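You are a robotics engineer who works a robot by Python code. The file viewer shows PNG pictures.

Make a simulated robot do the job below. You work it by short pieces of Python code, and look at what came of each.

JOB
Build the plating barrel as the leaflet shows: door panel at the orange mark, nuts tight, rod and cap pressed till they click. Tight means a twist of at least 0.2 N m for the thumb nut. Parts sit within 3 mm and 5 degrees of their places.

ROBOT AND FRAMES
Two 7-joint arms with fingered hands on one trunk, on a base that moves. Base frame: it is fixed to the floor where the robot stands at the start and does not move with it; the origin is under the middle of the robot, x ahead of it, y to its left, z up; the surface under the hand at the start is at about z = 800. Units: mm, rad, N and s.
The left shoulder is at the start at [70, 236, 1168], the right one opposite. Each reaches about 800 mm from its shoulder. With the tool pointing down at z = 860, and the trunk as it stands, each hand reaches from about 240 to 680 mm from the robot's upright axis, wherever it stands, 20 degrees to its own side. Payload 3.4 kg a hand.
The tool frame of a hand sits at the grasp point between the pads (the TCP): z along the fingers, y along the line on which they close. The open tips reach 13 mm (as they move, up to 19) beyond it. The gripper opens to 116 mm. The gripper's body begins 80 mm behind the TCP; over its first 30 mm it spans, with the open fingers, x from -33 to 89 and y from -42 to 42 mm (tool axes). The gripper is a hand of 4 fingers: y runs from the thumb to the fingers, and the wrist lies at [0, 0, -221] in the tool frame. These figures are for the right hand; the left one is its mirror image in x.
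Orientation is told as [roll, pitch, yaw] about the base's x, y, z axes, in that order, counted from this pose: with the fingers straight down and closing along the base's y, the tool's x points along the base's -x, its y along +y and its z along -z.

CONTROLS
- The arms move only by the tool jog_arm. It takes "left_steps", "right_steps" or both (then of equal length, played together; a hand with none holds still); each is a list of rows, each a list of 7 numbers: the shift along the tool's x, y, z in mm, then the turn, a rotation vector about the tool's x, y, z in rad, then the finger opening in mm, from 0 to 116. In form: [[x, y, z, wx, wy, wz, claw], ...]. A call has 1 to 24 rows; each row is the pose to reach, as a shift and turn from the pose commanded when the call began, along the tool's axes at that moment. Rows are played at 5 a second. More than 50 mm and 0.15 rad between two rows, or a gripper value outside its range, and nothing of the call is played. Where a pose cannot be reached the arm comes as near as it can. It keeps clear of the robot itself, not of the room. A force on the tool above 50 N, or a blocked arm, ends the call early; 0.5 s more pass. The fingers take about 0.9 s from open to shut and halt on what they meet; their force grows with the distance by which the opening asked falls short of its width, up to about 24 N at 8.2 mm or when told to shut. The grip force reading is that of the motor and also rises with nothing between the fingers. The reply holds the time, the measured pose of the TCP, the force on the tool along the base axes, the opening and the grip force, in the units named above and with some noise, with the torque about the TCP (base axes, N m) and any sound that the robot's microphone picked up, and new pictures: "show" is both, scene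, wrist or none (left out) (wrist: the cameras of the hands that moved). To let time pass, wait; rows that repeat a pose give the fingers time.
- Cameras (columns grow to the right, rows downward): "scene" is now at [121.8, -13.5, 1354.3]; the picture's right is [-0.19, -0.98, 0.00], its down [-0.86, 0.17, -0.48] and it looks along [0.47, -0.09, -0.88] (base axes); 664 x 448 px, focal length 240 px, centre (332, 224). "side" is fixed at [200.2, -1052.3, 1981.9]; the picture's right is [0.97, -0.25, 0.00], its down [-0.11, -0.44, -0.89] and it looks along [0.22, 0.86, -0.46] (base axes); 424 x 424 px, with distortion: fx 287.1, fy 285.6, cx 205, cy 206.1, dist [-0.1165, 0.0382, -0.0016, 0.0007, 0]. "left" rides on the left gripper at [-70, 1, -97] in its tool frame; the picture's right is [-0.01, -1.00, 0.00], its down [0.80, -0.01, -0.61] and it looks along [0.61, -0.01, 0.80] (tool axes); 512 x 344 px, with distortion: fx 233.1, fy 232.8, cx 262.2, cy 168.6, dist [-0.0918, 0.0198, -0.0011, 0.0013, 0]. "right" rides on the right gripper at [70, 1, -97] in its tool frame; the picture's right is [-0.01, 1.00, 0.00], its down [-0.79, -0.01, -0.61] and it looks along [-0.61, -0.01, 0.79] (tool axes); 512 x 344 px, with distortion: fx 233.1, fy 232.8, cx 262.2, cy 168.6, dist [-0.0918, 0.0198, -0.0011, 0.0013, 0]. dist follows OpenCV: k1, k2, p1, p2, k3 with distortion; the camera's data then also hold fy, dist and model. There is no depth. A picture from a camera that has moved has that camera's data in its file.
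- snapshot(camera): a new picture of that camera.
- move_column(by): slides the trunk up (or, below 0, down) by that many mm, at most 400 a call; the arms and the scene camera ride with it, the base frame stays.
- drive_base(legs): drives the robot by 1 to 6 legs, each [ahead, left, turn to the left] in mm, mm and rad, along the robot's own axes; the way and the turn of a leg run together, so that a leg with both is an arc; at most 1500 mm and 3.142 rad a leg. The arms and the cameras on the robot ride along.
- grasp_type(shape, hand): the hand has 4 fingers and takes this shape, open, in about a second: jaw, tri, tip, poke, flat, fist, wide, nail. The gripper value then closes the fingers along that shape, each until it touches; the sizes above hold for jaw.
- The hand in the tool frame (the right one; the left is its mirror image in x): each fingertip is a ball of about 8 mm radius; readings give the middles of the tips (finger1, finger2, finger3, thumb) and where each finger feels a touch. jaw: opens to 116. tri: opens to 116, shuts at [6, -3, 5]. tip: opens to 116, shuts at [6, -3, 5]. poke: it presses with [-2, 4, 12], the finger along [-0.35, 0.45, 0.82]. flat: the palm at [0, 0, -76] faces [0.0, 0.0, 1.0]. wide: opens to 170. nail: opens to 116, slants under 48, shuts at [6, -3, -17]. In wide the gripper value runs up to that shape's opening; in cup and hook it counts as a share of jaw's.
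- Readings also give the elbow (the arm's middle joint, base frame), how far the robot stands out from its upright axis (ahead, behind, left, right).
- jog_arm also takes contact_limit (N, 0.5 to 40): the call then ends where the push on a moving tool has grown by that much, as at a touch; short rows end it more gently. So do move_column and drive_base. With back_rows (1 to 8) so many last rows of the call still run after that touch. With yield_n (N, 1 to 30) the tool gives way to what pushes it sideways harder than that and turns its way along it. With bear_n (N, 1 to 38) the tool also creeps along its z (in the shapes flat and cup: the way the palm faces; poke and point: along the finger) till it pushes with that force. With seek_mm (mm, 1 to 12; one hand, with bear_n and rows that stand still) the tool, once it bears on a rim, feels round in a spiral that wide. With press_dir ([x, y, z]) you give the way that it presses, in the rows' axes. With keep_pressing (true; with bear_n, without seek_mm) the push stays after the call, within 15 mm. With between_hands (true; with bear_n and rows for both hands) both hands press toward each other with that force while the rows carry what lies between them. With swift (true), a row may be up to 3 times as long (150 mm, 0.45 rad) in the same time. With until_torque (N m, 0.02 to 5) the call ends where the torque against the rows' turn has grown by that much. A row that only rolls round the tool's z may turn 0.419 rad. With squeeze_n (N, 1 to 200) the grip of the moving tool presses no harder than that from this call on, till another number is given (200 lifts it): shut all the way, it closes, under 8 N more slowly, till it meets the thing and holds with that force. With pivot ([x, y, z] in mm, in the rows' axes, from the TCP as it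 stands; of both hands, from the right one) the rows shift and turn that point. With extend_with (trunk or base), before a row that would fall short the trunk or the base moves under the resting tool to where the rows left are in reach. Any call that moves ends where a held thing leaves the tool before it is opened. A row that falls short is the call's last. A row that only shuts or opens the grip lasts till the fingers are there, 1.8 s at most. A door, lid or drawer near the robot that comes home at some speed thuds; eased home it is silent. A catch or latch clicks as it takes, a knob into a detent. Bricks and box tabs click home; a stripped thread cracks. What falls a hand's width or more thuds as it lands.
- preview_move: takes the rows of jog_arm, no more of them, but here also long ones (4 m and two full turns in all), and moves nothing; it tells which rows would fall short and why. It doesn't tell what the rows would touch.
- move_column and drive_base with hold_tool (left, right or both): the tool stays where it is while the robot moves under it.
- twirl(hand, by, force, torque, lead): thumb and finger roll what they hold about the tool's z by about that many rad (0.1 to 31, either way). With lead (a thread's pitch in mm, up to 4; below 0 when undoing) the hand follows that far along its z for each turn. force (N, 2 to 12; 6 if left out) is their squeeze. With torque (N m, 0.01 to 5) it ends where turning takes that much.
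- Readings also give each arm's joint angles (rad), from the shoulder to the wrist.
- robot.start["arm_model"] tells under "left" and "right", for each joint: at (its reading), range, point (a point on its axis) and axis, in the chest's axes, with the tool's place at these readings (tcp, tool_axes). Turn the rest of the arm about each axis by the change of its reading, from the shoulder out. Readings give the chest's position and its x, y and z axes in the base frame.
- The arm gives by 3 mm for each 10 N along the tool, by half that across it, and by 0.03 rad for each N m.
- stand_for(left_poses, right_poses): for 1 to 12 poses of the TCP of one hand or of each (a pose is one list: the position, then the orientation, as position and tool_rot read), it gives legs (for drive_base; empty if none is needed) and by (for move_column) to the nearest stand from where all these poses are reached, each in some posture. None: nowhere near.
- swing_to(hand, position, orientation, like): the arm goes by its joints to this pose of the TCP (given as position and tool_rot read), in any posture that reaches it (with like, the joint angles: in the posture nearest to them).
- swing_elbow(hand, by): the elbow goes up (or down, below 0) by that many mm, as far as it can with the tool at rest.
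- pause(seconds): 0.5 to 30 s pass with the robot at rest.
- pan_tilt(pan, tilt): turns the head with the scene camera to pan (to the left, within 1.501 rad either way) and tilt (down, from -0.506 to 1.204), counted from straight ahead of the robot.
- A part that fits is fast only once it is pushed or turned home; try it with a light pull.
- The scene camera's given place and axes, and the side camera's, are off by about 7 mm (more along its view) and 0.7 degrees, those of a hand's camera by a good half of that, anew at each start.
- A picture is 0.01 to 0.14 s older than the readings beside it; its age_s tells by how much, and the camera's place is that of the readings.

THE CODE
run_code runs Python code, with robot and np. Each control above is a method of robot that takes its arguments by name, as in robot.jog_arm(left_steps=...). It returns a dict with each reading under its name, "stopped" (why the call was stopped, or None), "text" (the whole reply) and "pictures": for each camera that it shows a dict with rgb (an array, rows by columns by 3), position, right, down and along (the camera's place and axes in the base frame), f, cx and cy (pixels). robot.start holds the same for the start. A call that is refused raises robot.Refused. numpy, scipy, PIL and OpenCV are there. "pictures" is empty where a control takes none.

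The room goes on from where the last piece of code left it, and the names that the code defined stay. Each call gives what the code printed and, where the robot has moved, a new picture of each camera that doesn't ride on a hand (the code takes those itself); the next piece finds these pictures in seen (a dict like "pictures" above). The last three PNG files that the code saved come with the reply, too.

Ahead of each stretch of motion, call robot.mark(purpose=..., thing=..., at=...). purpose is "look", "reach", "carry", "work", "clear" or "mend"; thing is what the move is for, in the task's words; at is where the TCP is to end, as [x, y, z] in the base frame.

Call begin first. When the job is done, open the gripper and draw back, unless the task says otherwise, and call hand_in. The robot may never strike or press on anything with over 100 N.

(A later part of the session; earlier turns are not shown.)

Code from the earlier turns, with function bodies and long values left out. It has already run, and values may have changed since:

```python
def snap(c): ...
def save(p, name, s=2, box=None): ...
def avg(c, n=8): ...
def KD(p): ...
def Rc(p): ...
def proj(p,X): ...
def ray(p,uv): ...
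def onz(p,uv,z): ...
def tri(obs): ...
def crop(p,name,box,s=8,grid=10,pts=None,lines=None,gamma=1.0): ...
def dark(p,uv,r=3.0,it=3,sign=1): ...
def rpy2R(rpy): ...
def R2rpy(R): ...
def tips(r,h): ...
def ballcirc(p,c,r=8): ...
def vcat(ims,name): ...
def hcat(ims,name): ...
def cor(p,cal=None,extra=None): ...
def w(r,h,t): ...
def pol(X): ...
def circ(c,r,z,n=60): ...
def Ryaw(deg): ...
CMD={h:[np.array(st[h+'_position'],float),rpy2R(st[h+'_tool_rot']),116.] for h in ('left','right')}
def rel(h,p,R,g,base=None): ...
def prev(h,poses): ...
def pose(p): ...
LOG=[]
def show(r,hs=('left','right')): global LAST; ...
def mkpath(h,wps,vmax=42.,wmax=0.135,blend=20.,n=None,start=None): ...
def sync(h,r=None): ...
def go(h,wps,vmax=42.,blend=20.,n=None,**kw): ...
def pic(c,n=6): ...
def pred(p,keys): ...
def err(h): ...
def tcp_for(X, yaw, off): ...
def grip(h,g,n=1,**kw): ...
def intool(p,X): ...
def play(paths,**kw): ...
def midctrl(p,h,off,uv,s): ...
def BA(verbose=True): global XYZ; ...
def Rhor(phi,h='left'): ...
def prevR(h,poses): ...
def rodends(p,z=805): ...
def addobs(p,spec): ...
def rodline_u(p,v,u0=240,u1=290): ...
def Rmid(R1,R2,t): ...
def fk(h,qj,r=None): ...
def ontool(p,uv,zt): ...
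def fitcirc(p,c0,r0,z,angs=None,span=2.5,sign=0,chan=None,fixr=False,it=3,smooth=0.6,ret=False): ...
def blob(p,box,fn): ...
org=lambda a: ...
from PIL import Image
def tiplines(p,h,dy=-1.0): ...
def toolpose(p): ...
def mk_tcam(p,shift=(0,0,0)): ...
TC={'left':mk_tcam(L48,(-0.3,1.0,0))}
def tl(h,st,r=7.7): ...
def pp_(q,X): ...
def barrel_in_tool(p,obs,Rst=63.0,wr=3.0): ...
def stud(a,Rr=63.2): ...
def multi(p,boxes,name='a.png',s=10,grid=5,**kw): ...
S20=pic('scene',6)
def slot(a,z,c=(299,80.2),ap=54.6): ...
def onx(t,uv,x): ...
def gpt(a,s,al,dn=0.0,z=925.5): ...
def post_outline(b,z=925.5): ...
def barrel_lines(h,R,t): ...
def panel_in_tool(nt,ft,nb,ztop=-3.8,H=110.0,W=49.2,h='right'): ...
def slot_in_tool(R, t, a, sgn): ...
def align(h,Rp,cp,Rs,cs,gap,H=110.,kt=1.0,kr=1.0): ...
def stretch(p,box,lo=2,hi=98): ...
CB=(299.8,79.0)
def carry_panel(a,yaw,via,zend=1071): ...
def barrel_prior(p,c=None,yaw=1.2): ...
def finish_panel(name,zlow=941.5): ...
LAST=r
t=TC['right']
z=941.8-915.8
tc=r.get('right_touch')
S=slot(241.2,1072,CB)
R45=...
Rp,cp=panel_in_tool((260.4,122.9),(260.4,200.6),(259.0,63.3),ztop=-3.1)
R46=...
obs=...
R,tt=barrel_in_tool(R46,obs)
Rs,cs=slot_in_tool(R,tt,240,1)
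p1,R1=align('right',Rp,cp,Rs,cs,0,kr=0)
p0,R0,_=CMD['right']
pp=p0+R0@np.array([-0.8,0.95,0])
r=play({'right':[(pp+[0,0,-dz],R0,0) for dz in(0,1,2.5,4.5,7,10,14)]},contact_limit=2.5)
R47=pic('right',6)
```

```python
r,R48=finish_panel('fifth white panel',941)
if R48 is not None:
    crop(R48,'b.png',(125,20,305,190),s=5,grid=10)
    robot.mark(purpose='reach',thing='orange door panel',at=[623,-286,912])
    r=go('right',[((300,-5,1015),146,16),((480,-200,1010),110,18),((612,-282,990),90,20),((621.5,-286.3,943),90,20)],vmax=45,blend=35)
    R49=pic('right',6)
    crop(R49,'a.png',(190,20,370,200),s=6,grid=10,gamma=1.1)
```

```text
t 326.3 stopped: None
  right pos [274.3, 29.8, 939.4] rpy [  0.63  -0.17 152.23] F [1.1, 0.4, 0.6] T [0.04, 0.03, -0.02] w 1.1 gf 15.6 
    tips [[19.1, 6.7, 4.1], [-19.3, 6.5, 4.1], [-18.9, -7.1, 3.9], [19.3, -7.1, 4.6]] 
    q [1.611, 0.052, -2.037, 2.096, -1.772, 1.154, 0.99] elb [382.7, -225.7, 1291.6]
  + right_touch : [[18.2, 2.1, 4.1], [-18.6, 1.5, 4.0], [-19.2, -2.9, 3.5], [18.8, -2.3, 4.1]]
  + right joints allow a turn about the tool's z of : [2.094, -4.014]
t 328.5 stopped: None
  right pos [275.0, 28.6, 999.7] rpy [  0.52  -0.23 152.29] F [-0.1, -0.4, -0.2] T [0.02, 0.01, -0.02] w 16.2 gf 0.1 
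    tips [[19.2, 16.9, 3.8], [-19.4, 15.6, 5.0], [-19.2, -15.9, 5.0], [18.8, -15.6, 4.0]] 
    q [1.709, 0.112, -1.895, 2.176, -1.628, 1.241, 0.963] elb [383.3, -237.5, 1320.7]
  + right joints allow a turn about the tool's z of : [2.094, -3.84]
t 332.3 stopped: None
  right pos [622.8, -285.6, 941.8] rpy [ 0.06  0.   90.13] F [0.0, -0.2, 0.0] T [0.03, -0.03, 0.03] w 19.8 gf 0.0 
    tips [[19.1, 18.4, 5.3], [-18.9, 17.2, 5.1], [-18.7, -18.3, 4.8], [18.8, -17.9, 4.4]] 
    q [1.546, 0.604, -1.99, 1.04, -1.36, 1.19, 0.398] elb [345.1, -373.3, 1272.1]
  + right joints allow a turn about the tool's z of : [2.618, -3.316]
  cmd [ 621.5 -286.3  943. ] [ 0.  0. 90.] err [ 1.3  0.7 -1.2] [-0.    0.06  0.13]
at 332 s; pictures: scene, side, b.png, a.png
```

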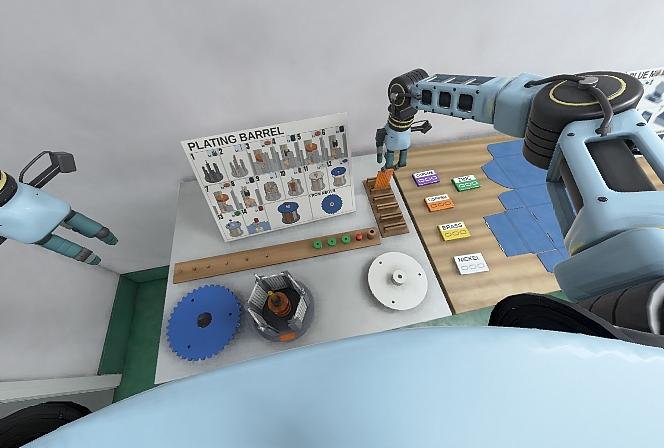

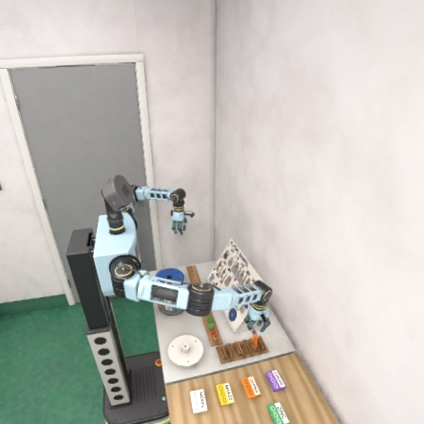

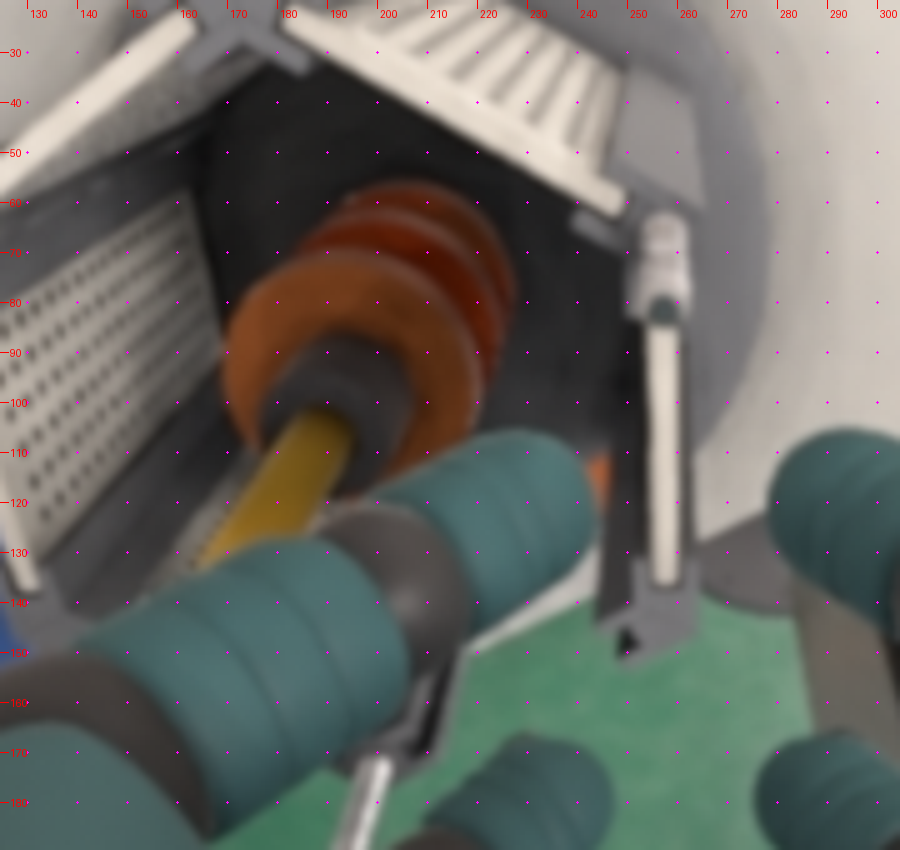

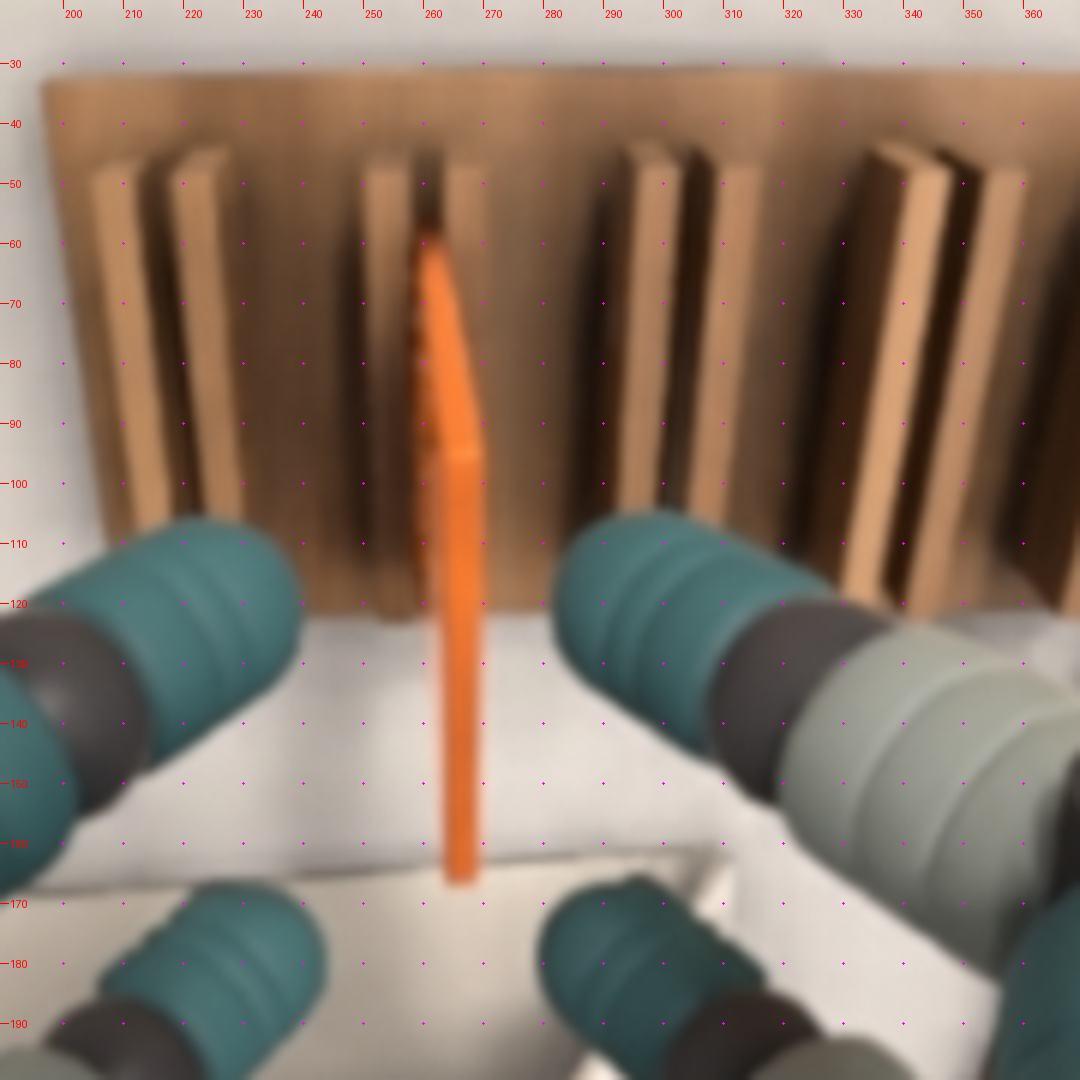

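```python
t=TC['right']; z=942.0-915.8
print(onz(t,(266.6,95.6),z).round(2),onz(t,(266.3,166.9),z).round(2),onz(t,(260.9,55.5),z+109).round(2))
p0,R0,_=CMD['right']
pp=p0+R0@np.array([0.2,0.3,0])
r=play({'right':[(np.r_[pp[:2],z],R0,g) for z,g in((936,19),(926,18),(917,18),(912.5,17))]+[(np.r_[pp[:2],912.5],R0,0)]*2},squeeze_n=16)
ZT=r['right_position'][2]-915.8
tc=r.get('right_touch')
S=slot(181.2,1072,CB)
print(prevR('right',[((620,-286,1000),90),((400,-130,1080),90),(S,91.2),(slot(181.2,941,CB),91.2)]))
if tc and all(x is not None for x in tc):
    robot.mark(purpose='carry',thing='orange door panel',at=[round(S[0]),round(S[1]),942])
    p0=CMD['right'][0]
    r=carry_panel(180,91.2,[((p0[0]-4,p0[1],990),90,0),((420,-160,1078),90.5,0),((S[0]+8,S[1]-35,1084),91.2,0)],zend=1072)
    R50=pic('right',8)
    R,tt=barrel_prior(R50)
    crop(R50,'a.png',(125,0,285,130),s=9,grid=10,lines=barrel_lines('right',R,tt))
    multi(R50,[(245,30,275,75),(245,105,275,135),(245,185,275,210)],name='b.png',s=16)
    for nm,X in[('rod',(0,0,981)),('disc',(0,0,900.3)),('stA',stud(30,63.8)),('stC',stud(270,63.8)),('g0-',gpt(0,-1,25.35)),('g0+',gpt(0,1,25.35)),('g240-',gpt(240,-1,25.35)),('g180+',gpt(180,1,25.35))]: print(nm,proj(TC['right'],R@np.array(X,float)+tt).round(1))
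```

```text
[[24.79  3.34 26.2 ]] [[-23.62   3.19  26.2 ]] [[ 24.38   0.59 135.2 ]]
t 335.0 stopped: None
  right pos [622.6, -286.5, 911.6] rpy [ 0.06  0.   90.13] F [-0.7, 0.0, -0.7] T [0.01, 0.01, -0.04] w 1.6 gf 16.1 
    tips [[18.9, 7.1, 3.9], [-19.3, 8.0, 4.2], [-19.5, -5.7, 4.1], [19.2, -5.8, 2.5]] 
    q [1.477, 0.567, -1.988, 0.969, -1.361, 1.141, 0.372] elb [350.9, -363.2, 1253.6]
  + left_mean force : [-0.3, -0.1, -0.06]
  + right_mean force : [-0.23, 0.06, 0.2]
  + right_touch : [[19.5, 2.4, 4.0], [-18.2, 2.6, 3.8], [-19.6, -0.9, 4.1], [18.9, -1.2, 3.4]]
  + right joints allow a turn about the tool's z of : [2.618, -3.316]
every row is in reach
right fingertips at the last pose, as now bent (base frame): [[239.0, 59.0, 936.0], [238.0, 97.0, 936.0], [252.0, 97.0, 936.0], [253.0, 59.0, 937.0]]
t 339.9 stopped: None
  right pos [246.2, 78.9, 1071.6] rpy [ 0.17  0.06 90.93] F [-1.3, 0.8, 0.4] T [0.03, -0.02, 0.02] w 1.2 gf 16.0 
    tips [[19.1, 7.6, 4.7], [-19.3, 8.0, 4.2], [-19.5, -5.7, 4.1], [18.8, -6.9, 4.2]] 
    q [1.951, -0.07, -1.724, 2.086, -1.314, 1.237, 2.065] elb [360.0, -189.5, 1384.7]
  + right_touch : [[19.2, 2.5, 3.7], [-19.3, 2.8, 4.3], [-20.0, -0.6, 3.6], [18.8, -1.8, 4.4]]
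  + right joints allow a turn about the tool's z of : [0.873, -4.014]
rod [[196.5  97.7]]
disc [[212.3  72.2]]
stA [[152.8 122.8]]
stC [[189.3   8.7]]
g0- [[150.5  55.3]]
g0+ [[163.  103.7]]
g240- [[254.9  40.7]]
g180+ [[260.7  50.9]]
at 340 s; pictures: scene, side, a.png, b.png
```

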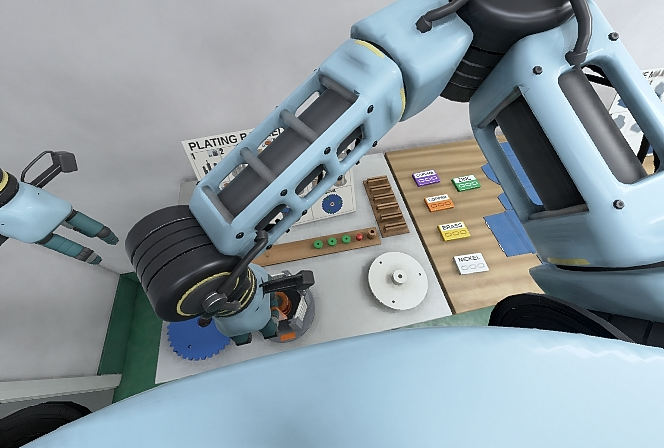

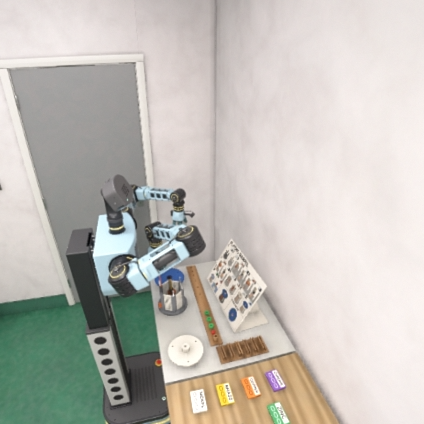

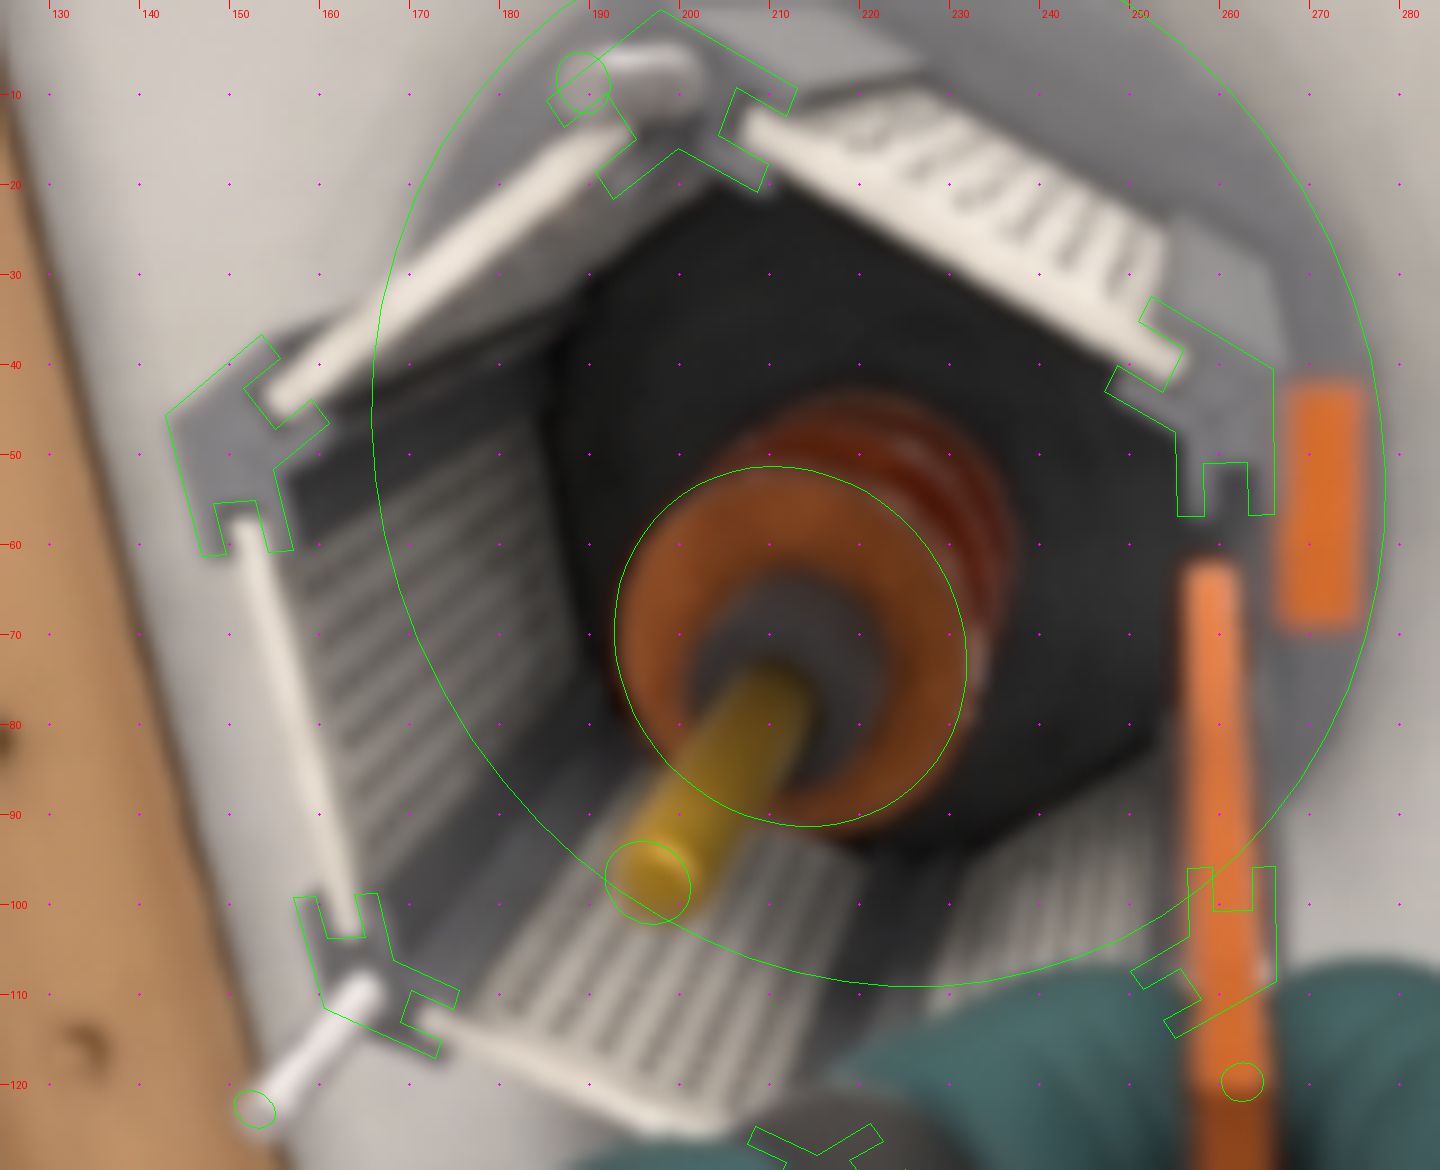

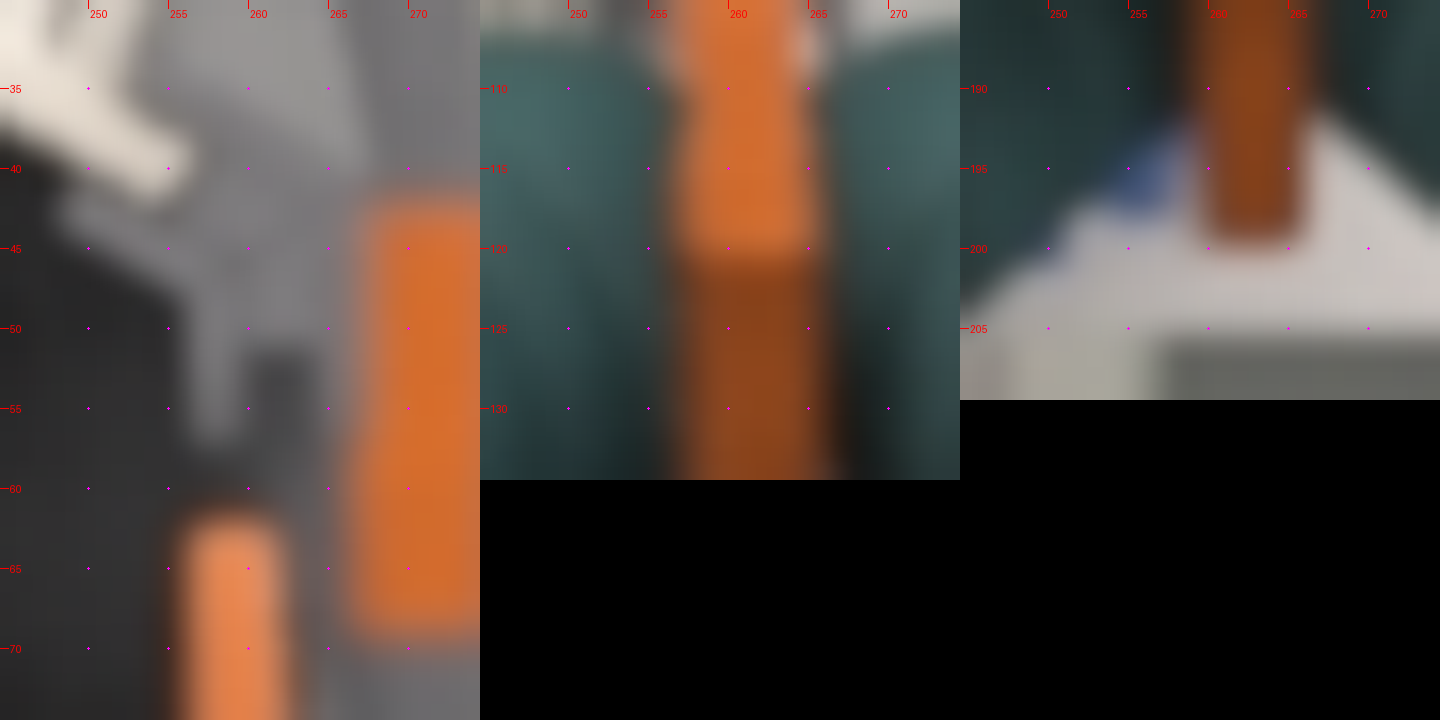

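```python
Rp,cp=panel_in_tool((261.4,120.6),(262.8,199.9),(259.1,61.8),ztop=-4.0)
obs=[(stud(270,63.8),(189.9,8.8)),(stud(30,63.8),(153.0,123.0)),((0,0,981),(197.6,97.6)),((0,0,900.3),(213.2,72.6)),(gpt(0,-1,25.35),(151.0,55.6)),(gpt(0,1,25.35),(163.3,104.0)),(gpt(180,1,25.35),(262.0,51.3))]
R,tt=barrel_in_tool(R50,obs); Rs,cs=slot_in_tool(R,tt,180,1)
p1,R1=align('right',Rp,cp,Rs,cs,4.0,kt=0.9)
p0,R0,_=CMD['right']; print(p0,p1,np.degrees(R2rpy(R1)))
if np.linalg.norm((p1-p0)[:2])<5:
    r=play({'right':[(np.r_[p1[:2],z],R1,0) for z in(p0[2]-3,p0[2]-12,p0[2]-24,p1[2]+3,p1[2])]})
    R51=pic('right',8)
    R,tt=barrel_prior(R51)
    crop(R51,'a.png',(95,0,285,150),s=7,grid=10,lines=barrel_lines('right',R,tt))
    crop(stretch(R51,(240,40,275,80),1,93),'b.png',(240,40,275,80),s=22,grid=5)
    for nm,X in[('rod',(0,0,981)),('disc',(0,0,900.3)),('stA',stud(30,63.8)),('stC',stud(270,63.8)),('g0-',gpt(0,-1,25.35)),('g0+',gpt(0,1,25.35)),('g240-',gpt(240,-1,25.35)),('g180+',gpt(180,1,25.35))]: print(nm,proj(TC['right'],R@np.array(X,float)+tt).round(1))
```

```text
panel res [ 0.  -0.1 -0.   0.2  0.  -0.   0.4  0.1  0.3 -0.1] top [-0.29  0.45 -3.57] rot [ 0.7   0.39 -0.22] foot [  0.44  -0.89 106.42]
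res [ 0.7 -0.5  0.4  0.4 -0.7  0.7 -0.3 -0.2  0.2 -0.3  0.2  0.1 -0.6 -0.3  0.3  0.1  0.4  0.2] x [1.6  0.17 0.31] [0.15 0.03 1.15]
slot mouth [  0.82   1.53 146.39] rot [ 0.15 -0.21 -0.22]
lateral [0.53 2.52 0.01] down 36.0
[ 245.21   77.86 1072.  ] [ 244.09   76.38 1036.03] [ 0.55 -0.6  91.2 ]
t 342.1 stopped: None
  right pos [245.3, 75.2, 1034.5] rpy [ 0.69 -0.74 91.16] F [0.7, -0.9, -0.5] T [-0.01, 0.01, 0.04] w 1.2 gf 15.7 
    tips [[19.1, 7.6, 4.7], [-19.3, 8.0, 4.2], [-19.5, -5.7, 4.1], [18.8, -6.9, 4.2]] 
    q [1.902, -0.089, -1.82, 2.098, -1.407, 1.154, 2.089] elb [366.9, -183.4, 1368.6]
  + right_touch : [[18.7, 2.4, 3.4], [-19.1, 3.8, 3.6], [-18.7, -0.7, 3.5], [19.3, -1.1, 3.2]]
  + right joints allow a turn about the tool's z of : [0.873, -4.014]
rod [[183.7 120.1]]
disc [[204.1  83.8]]
stA [[136.2 144.1]]
stC [[172.9  15.3]]
g0- [[132.1  66.8]]
g0+ [[148.7 120. ]]
g240- [[252.   50.3]]
g180+ [[258.7  61.9]]
at 342 s; pictures: scene, side, a.png, b.png
```

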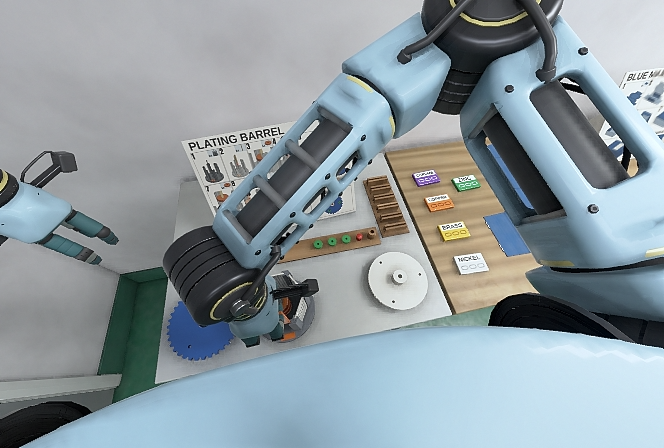

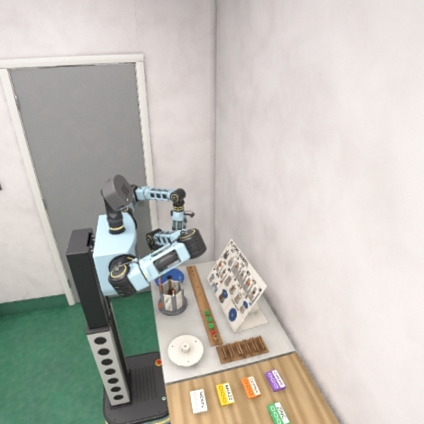

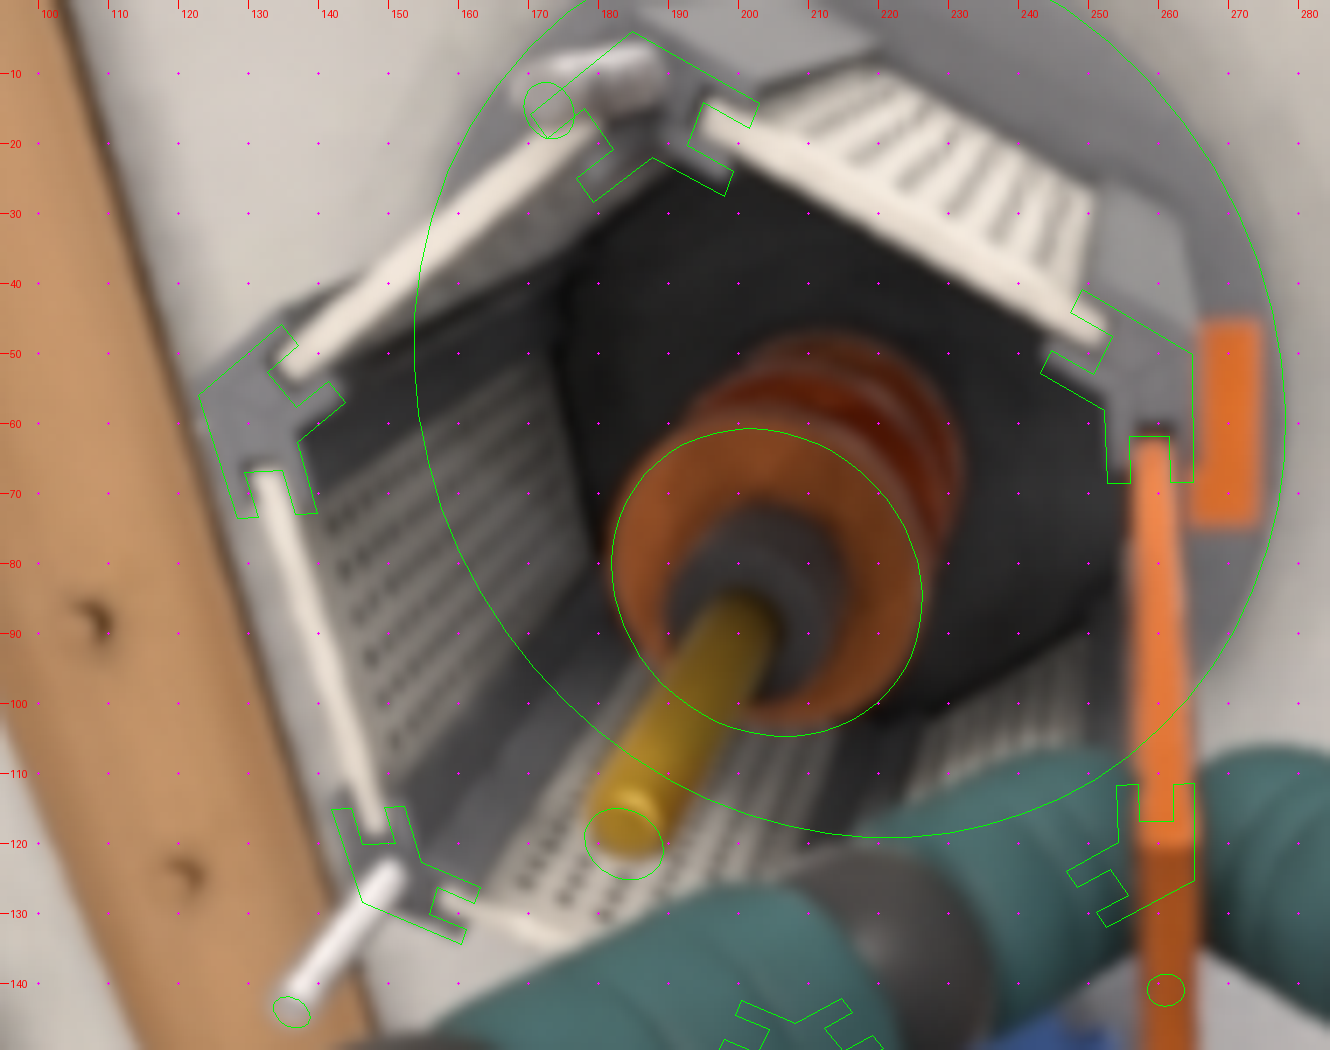

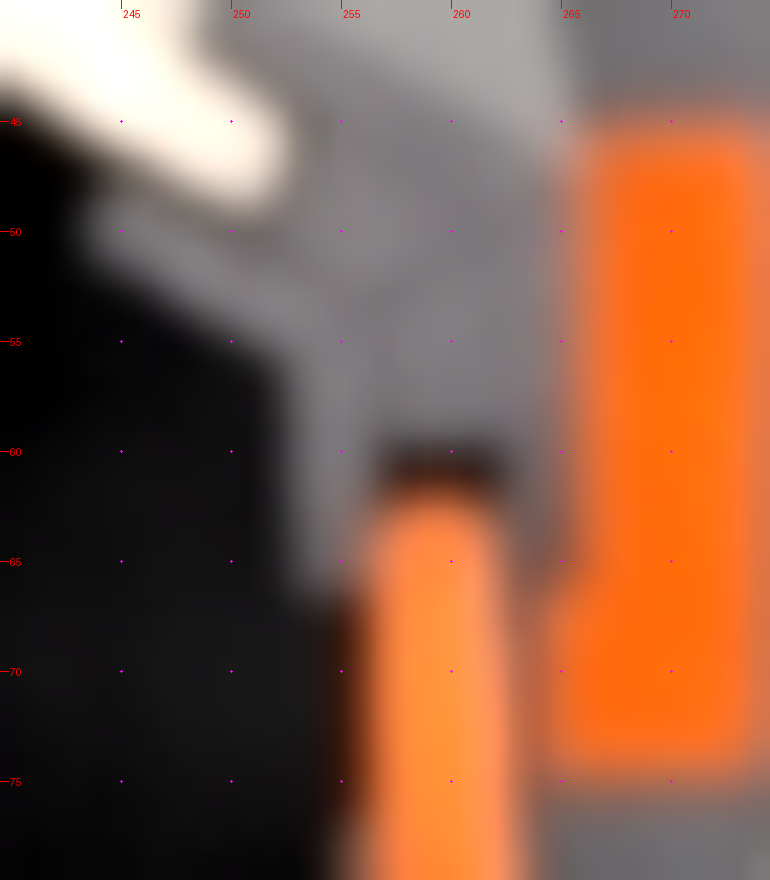

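```python
p0,R0,_=CMD['right']; pp=p0+R0@np.array([0.1,0.15,0])
r=play({'right':[(pp+[0,0,-dz],R0,0) for dz in(1,2.5,4.5,7,10,14)]},contact_limit=2.5)
R52=None
if r['stopped'] is None and r['right_ft_force'][2]<1.5:
    r,R52=finish_panel('orange door panel',942)
if R52 is not None:
    crop(R52,'b.png',(95,0,305,190),s=5,grid=10)
else:
    R52b=pic('right',8); crop(stretch(R52b,(240,40,275,80),1,93),'b.png',(240,40,275,80),s=22,grid=5)
```

```text
t 343.8 stopped: None
  right pos [244.5, 76.8, 1021.7] rpy [ 0.69 -0.74 91.16] F [-0.3, 0.2, 0.3] T [-0.03, -0.01, 0.0] w 1.3 gf 15.9 
    tips [[19.1, 7.6, 4.7], [-19.3, 8.0, 4.2], [-19.5, -5.7, 4.1], [18.8, -6.9, 4.2]] 
    q [1.885, -0.106, -1.855, 2.089, -1.438, 1.131, 2.101] elb [366.9, -179.4, 1365.6]
  + right_touch : [[19.0, 1.7, 3.9], [-18.8, 3.7, 4.1], [-19.5, -0.9, 4.0], [18.7, -2.1, 4.6]]
  + right joints allow a turn about the tool's z of : [0.873, -4.014]
t 347.7 stopped: None
  right pos [244.3, 76.7, 941.1] rpy [ 0.69 -0.69 91.16] F [-0.2, -0.4, 0.5] T [0.02, 0.02, 0.01] w 1.2 gf 16.0 
    tips [[19.1, 7.6, 4.7], [-19.3, 8.0, 4.2], [-19.5, -5.7, 4.1], [18.8, -6.9, 4.2]] 
    q [1.756, -0.208, -2.065, 2.002, -1.621, 0.998, 2.155] elb [368.4, -154.6, 1323.8]
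  + right_touch : [[19.0, 1.6, 4.4], [-18.8, 2.1, 3.2], [-18.9, -1.4, 3.6], [19.4, -2.1, 4.0]]
  + right joints allow a turn about the tool's z of : [0.873, -5.061]
t 350.0 stopped: None
  right pos [245.7, 75.4, 998.3] rpy [ 0.63 -0.69 91.16] F [-0.7, 0.3, -0.9] T [-0.03, 0.0, 0.05] w 15.1 gf 0.0 
    tips [[18.6, 15.8, 4.7], [-19.2, 16.2, 5.7], [-19.3, -16.4, 4.9], [19.0, -15.1, 4.9]] 
    q [1.85, -0.133, -1.929, 2.075, -1.503, 1.082, 2.119] elb [367.9, -171.8, 1358.5]
  + right joints allow a turn about the tool's z of : [0.873, -5.061]
at 350 s; pictures: scene, side, b.png
```

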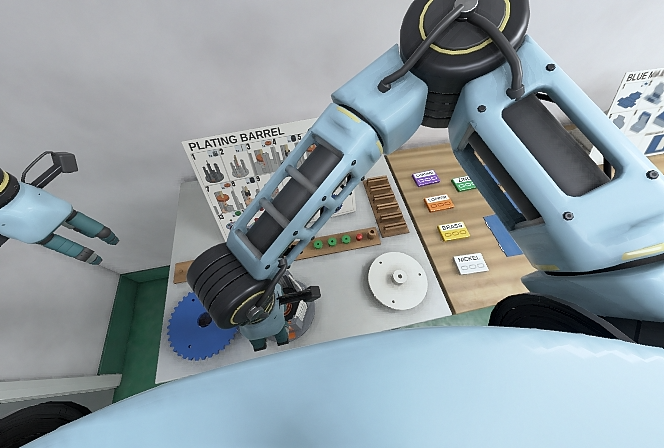

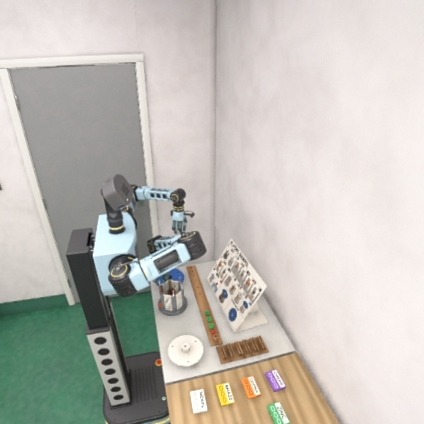

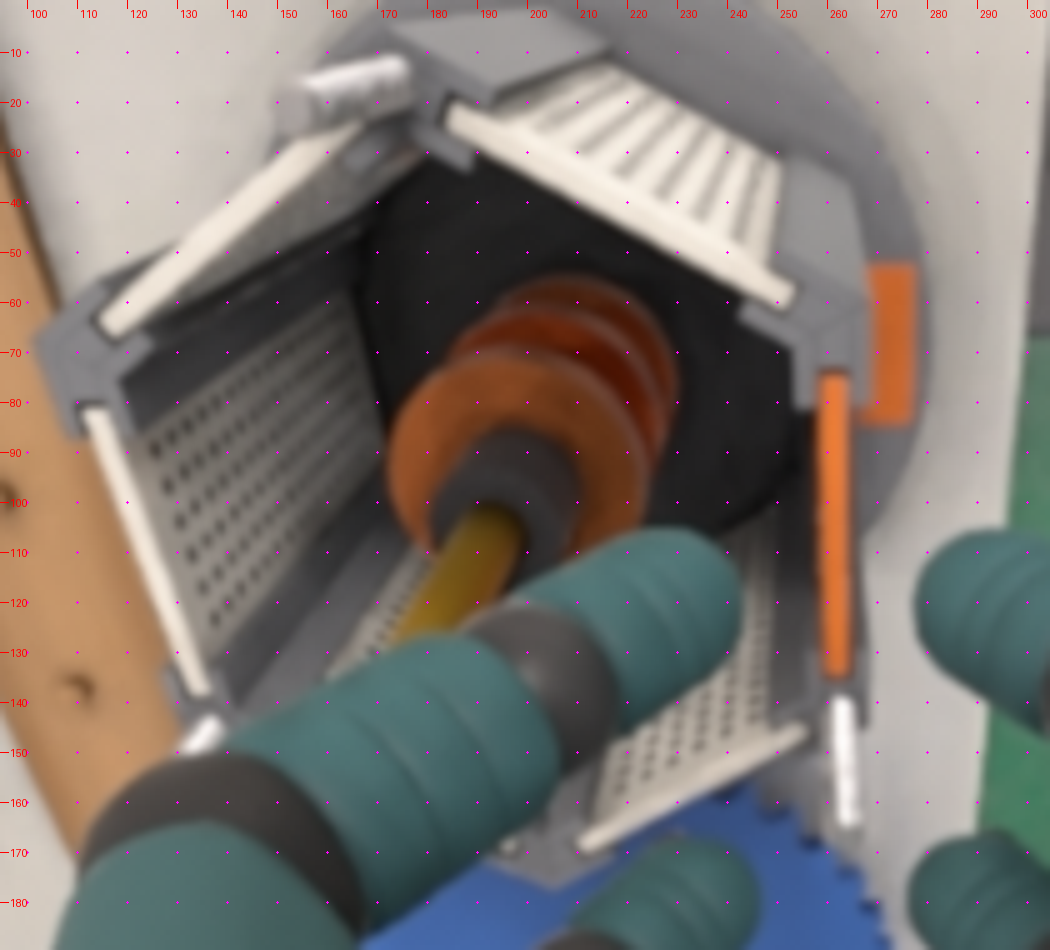

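```python
D1=pic('side',8)
crop(D1,'a.png',(40,230,300,424),s=5,grid=20,gamma=0.6)
L82=pic('left',6)
Image.fromarray(np.clip((np.array(L82['rgb'],float)/255)**0.7*255,0,255).astype('uint8')).resize((1024,688),Image.LANCZOS).save('b.png')
Image.fromarray(np.clip((np.array(R52['rgb'],float)/255)**0.7*255,0,255).astype('uint8')).resize((1024,688),Image.LANCZOS).save('c.png')
print(LAST['stands out'],LAST['chest position'],LAST['trunk travel left (down, up)'])
for k in('w1','w2','w3','wc','g1','g2','g3'): print(k,XYZ[k].round(2))
```

```text
[451.0, 263.0, 575.0, 293.0] [41.0, 3.2, 1293.0] [-798.0, 142.0]
w1 [ 365.44 -202.82  828.39]
w2 [ 310.53 -297.94  828.45]
w3 [ 255.51 -202.77  828.44]
wc [ 310.39 -234.57  852.11]
g1 [365.73 305.   828.73]
g2 [310.41 210.57 828.53]
g3 [256.07 305.   828.55]
at 350 s; pictures: a.png, b.png, c.png
```

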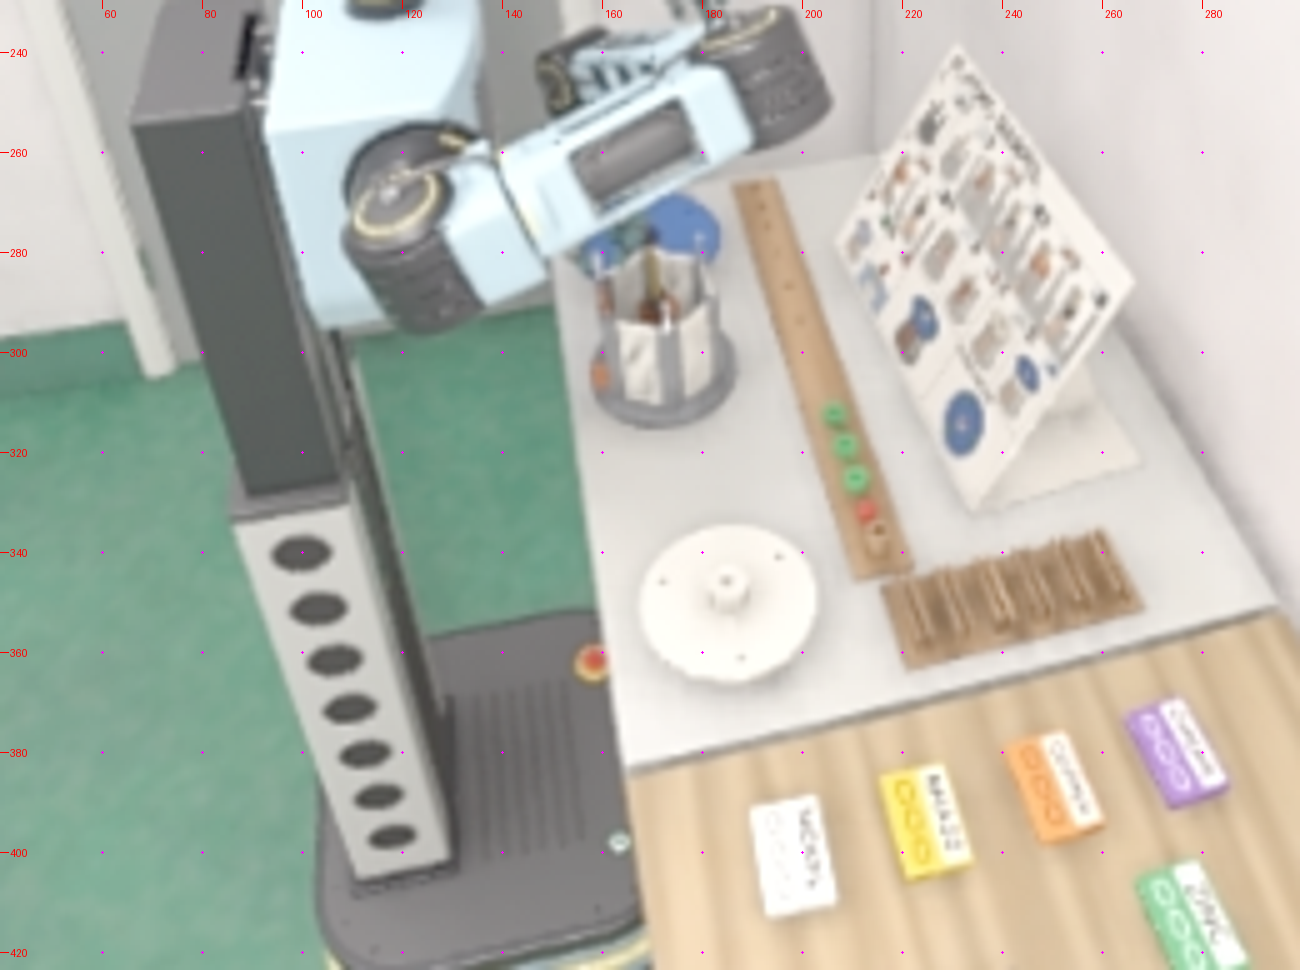

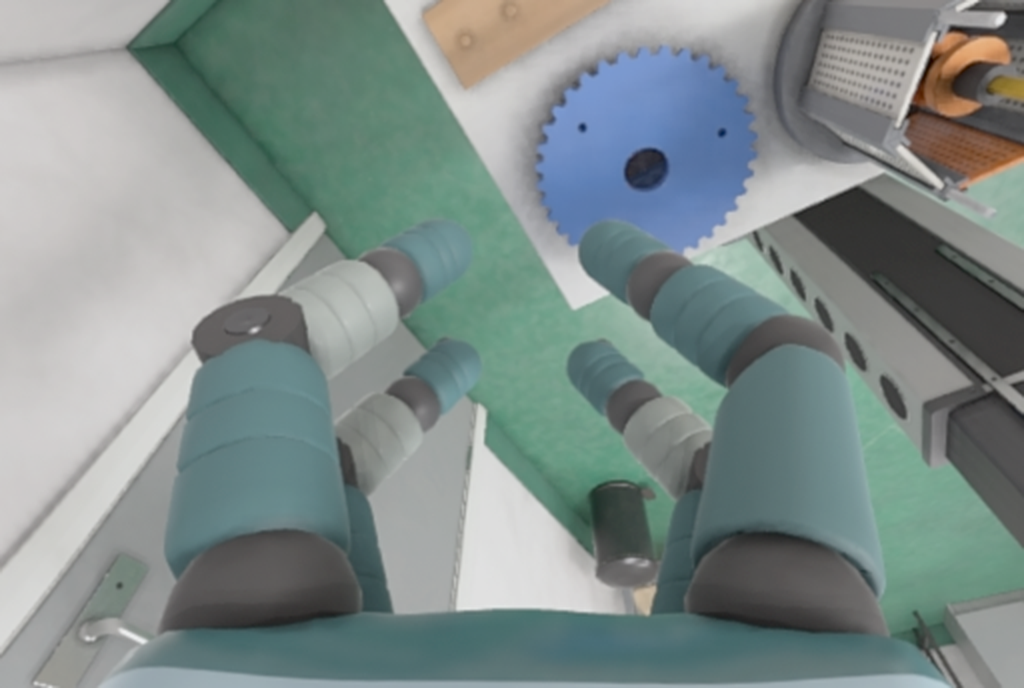

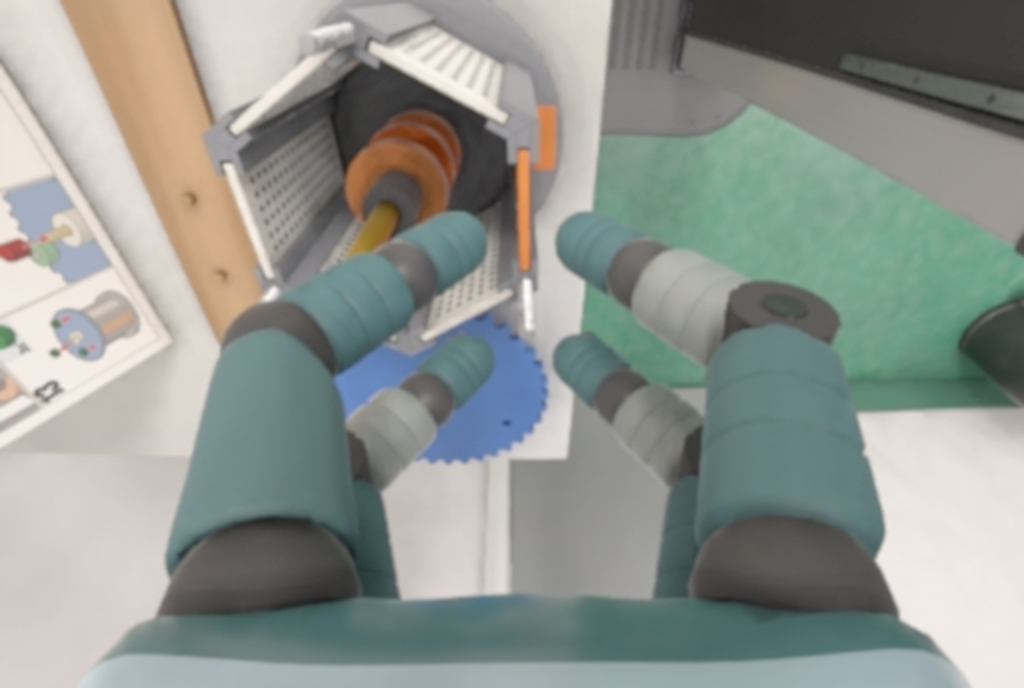

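```python
crop(S20,'a.png',(200,290,440,380),s=6,grid=10,gamma=0.5)
qd=cor(D1); q2=cor(R52)
for z in(150,200,250,300):
    print(z,[onz(qd,uv,z)[0][:2].round(0) for uv in[(125,357),(155,351.5),(103,400),(120,424),(160,417),(158.3,362)]],[onz(q2,uv,z)[0][:2].round(0) for uv in[(302,66),(350,67),(375,52)]])
print([m for m in robot.start.keys()])
print(LOG[0]['stands out'] if 'stands out' in LOG[0] else None, robot.start.get('stands out'))
```

```text
150 [array([-38., 281.]), array([174., 279.]), array([-180.,    3.]), array([ -79., -162.]), array([ 152., -175.]), array([186., 190.])] [array([ 73., 235.]), array([-119.,  234.]), array([-205.,  175.])]
200 [array([-31., 245.]), array([174., 243.]), array([-170.,  -26.]), array([ -71., -186.]), array([ 153., -199.]), array([187., 156.])] [array([ 82., 223.]), array([-99., 222.]), array([-181.,  166.])]
250 [array([-25., 209.]), array([175., 207.]), array([-160.,  -55.]), array([ -64., -210.]), array([ 155., -223.]), array([187., 122.])] [array([ 91., 211.]), array([-80., 210.]), array([-157.,  157.])]
300 [array([-18., 172.]), array([176., 170.]), array([-149.,  -84.]), array([ -56., -235.]), array([ 156., -247.]), array([188.,  89.])] [array([100., 199.]), array([-61., 198.]), array([-133.,  148.])]
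['stopped', 'text', 'time', 'left_position', 'left_tool_rot', 'left_ft_force', 'left_wrist_torque', 'left_gripper_width', 'left_grasp_force', 'left_shape', 'left_fingertips', 'left_joint angles', 'left_elbow', 'right_position', 'right_tool_rot', 'right_ft_force', 'right_wrist_torque', 'right_gripper_width', 'right_grasp_force', 'right_shape', 'right_fingertips', 'right_joint angles', 'right_elbow', 'trunk travel left (down, up)', 'robot x, y, heading', 'stands out', 'chest position', 'chest axes', 'head pan, tilt', 'pictures', 'arm_model']
[584.0, 263.0, 437.0, 490.0] [584.0, 263.0, 437.0, 490.0]
at 350 s; pictures: a.png
```

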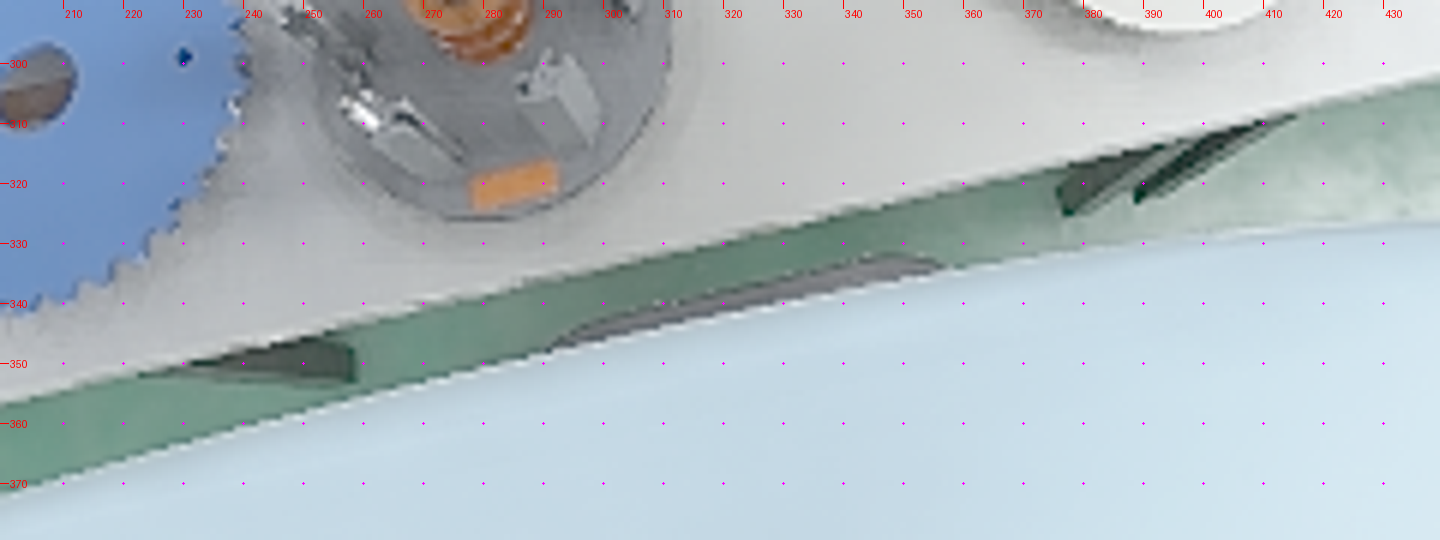

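```python
qs=cor(S20)
print('leg feet',[onz(qs,uv,0)[0][:2].round(0) for uv in[(258.5,353),(258.5,347),(377,325.5),(375.5,321),(389,323.5)]])
print('base front',[onz(qs,uv,240)[0][:2].round(0) for uv in[(292,347),(298,343),(320,338),(347,331.5),(356,333.5)]])
def PO(p,yaw): return list(map(float,p))+[0.0,0.0,float(np.radians(yaw))]
def gearposes(c,phi,z,rho=117):
    u=np.array([np.cos(np.radians(phi)),np.sin(np.radians(phi))])
    return np.r_[np.array(c)-rho*u,z],np.r_[np.array(c)+rho*u,z]   # left, right
for phi in(-45,-35):
    l1,r1=gearposes((310.7,273.5),phi,829); l2,r2=gearposes((310.7,273.5),phi,1000); l3,r3=gearposes((299.5,80),phi,1000); l4,r4=gearposes((299.5,80),phi,941)
    print(l1,r1,l3,r3)
    for nm,yl,yr in(('cams out',phi+180,phi+180),('cams in',phi,phi)):
        try:
            o=robot.stand_for(left_poses=[PO(p,yl) for p in(l1,l2,l3,l4)],right_poses=[PO(p,yr) for p in(r1,r2,r3,r4)]+[PO((310,-235,846),90),PO((310,-235,960),90),PO((300,79,1015),90),PO((459,-167,825),90)])
            print(phi,nm,o.get('text') if isinstance(o,dict) else o)
        except Exception as e: print(e)
```

```text
leg feet [array([236., 353.]), array([265., 351.]), array([ 236., -314.]), array([ 261., -313.]), array([ 232., -384.])]
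base front [array([210., 142.]), array([220., 113.]), array([220.,  10.]), array([ 221., -119.]), array([ 204., -159.])]
[227.97 356.23 829.  ] [393.43 190.77 829.  ] [ 216.77  162.73 1000.  ] [ 382.23   -2.73 1000.  ]
-45 cams out legs: [[-75.0, 150.0, 0.0], [0.0, 0.0, 0.524]]
by: -200.0
-45 cams in legs: [[-150.0, 150.0, 0.0], [0.0, 0.0, 0.524]]
by: 0.0
[214.86 340.61 829.  ] [406.54 206.39 829.  ] [ 203.66  147.11 1000.  ] [ 395.34   12.89 1000.  ]
-35 cams out legs: [[-150.0, 150.0, 0.0], [0.0, 0.0, 0.524]]
by: 0.0
-35 cams in legs: [[-150.0, 150.0, 0.0], [0.0, 0.0, 0.524]]
by: 0.0
at 350 s; pictures: scene, side
```

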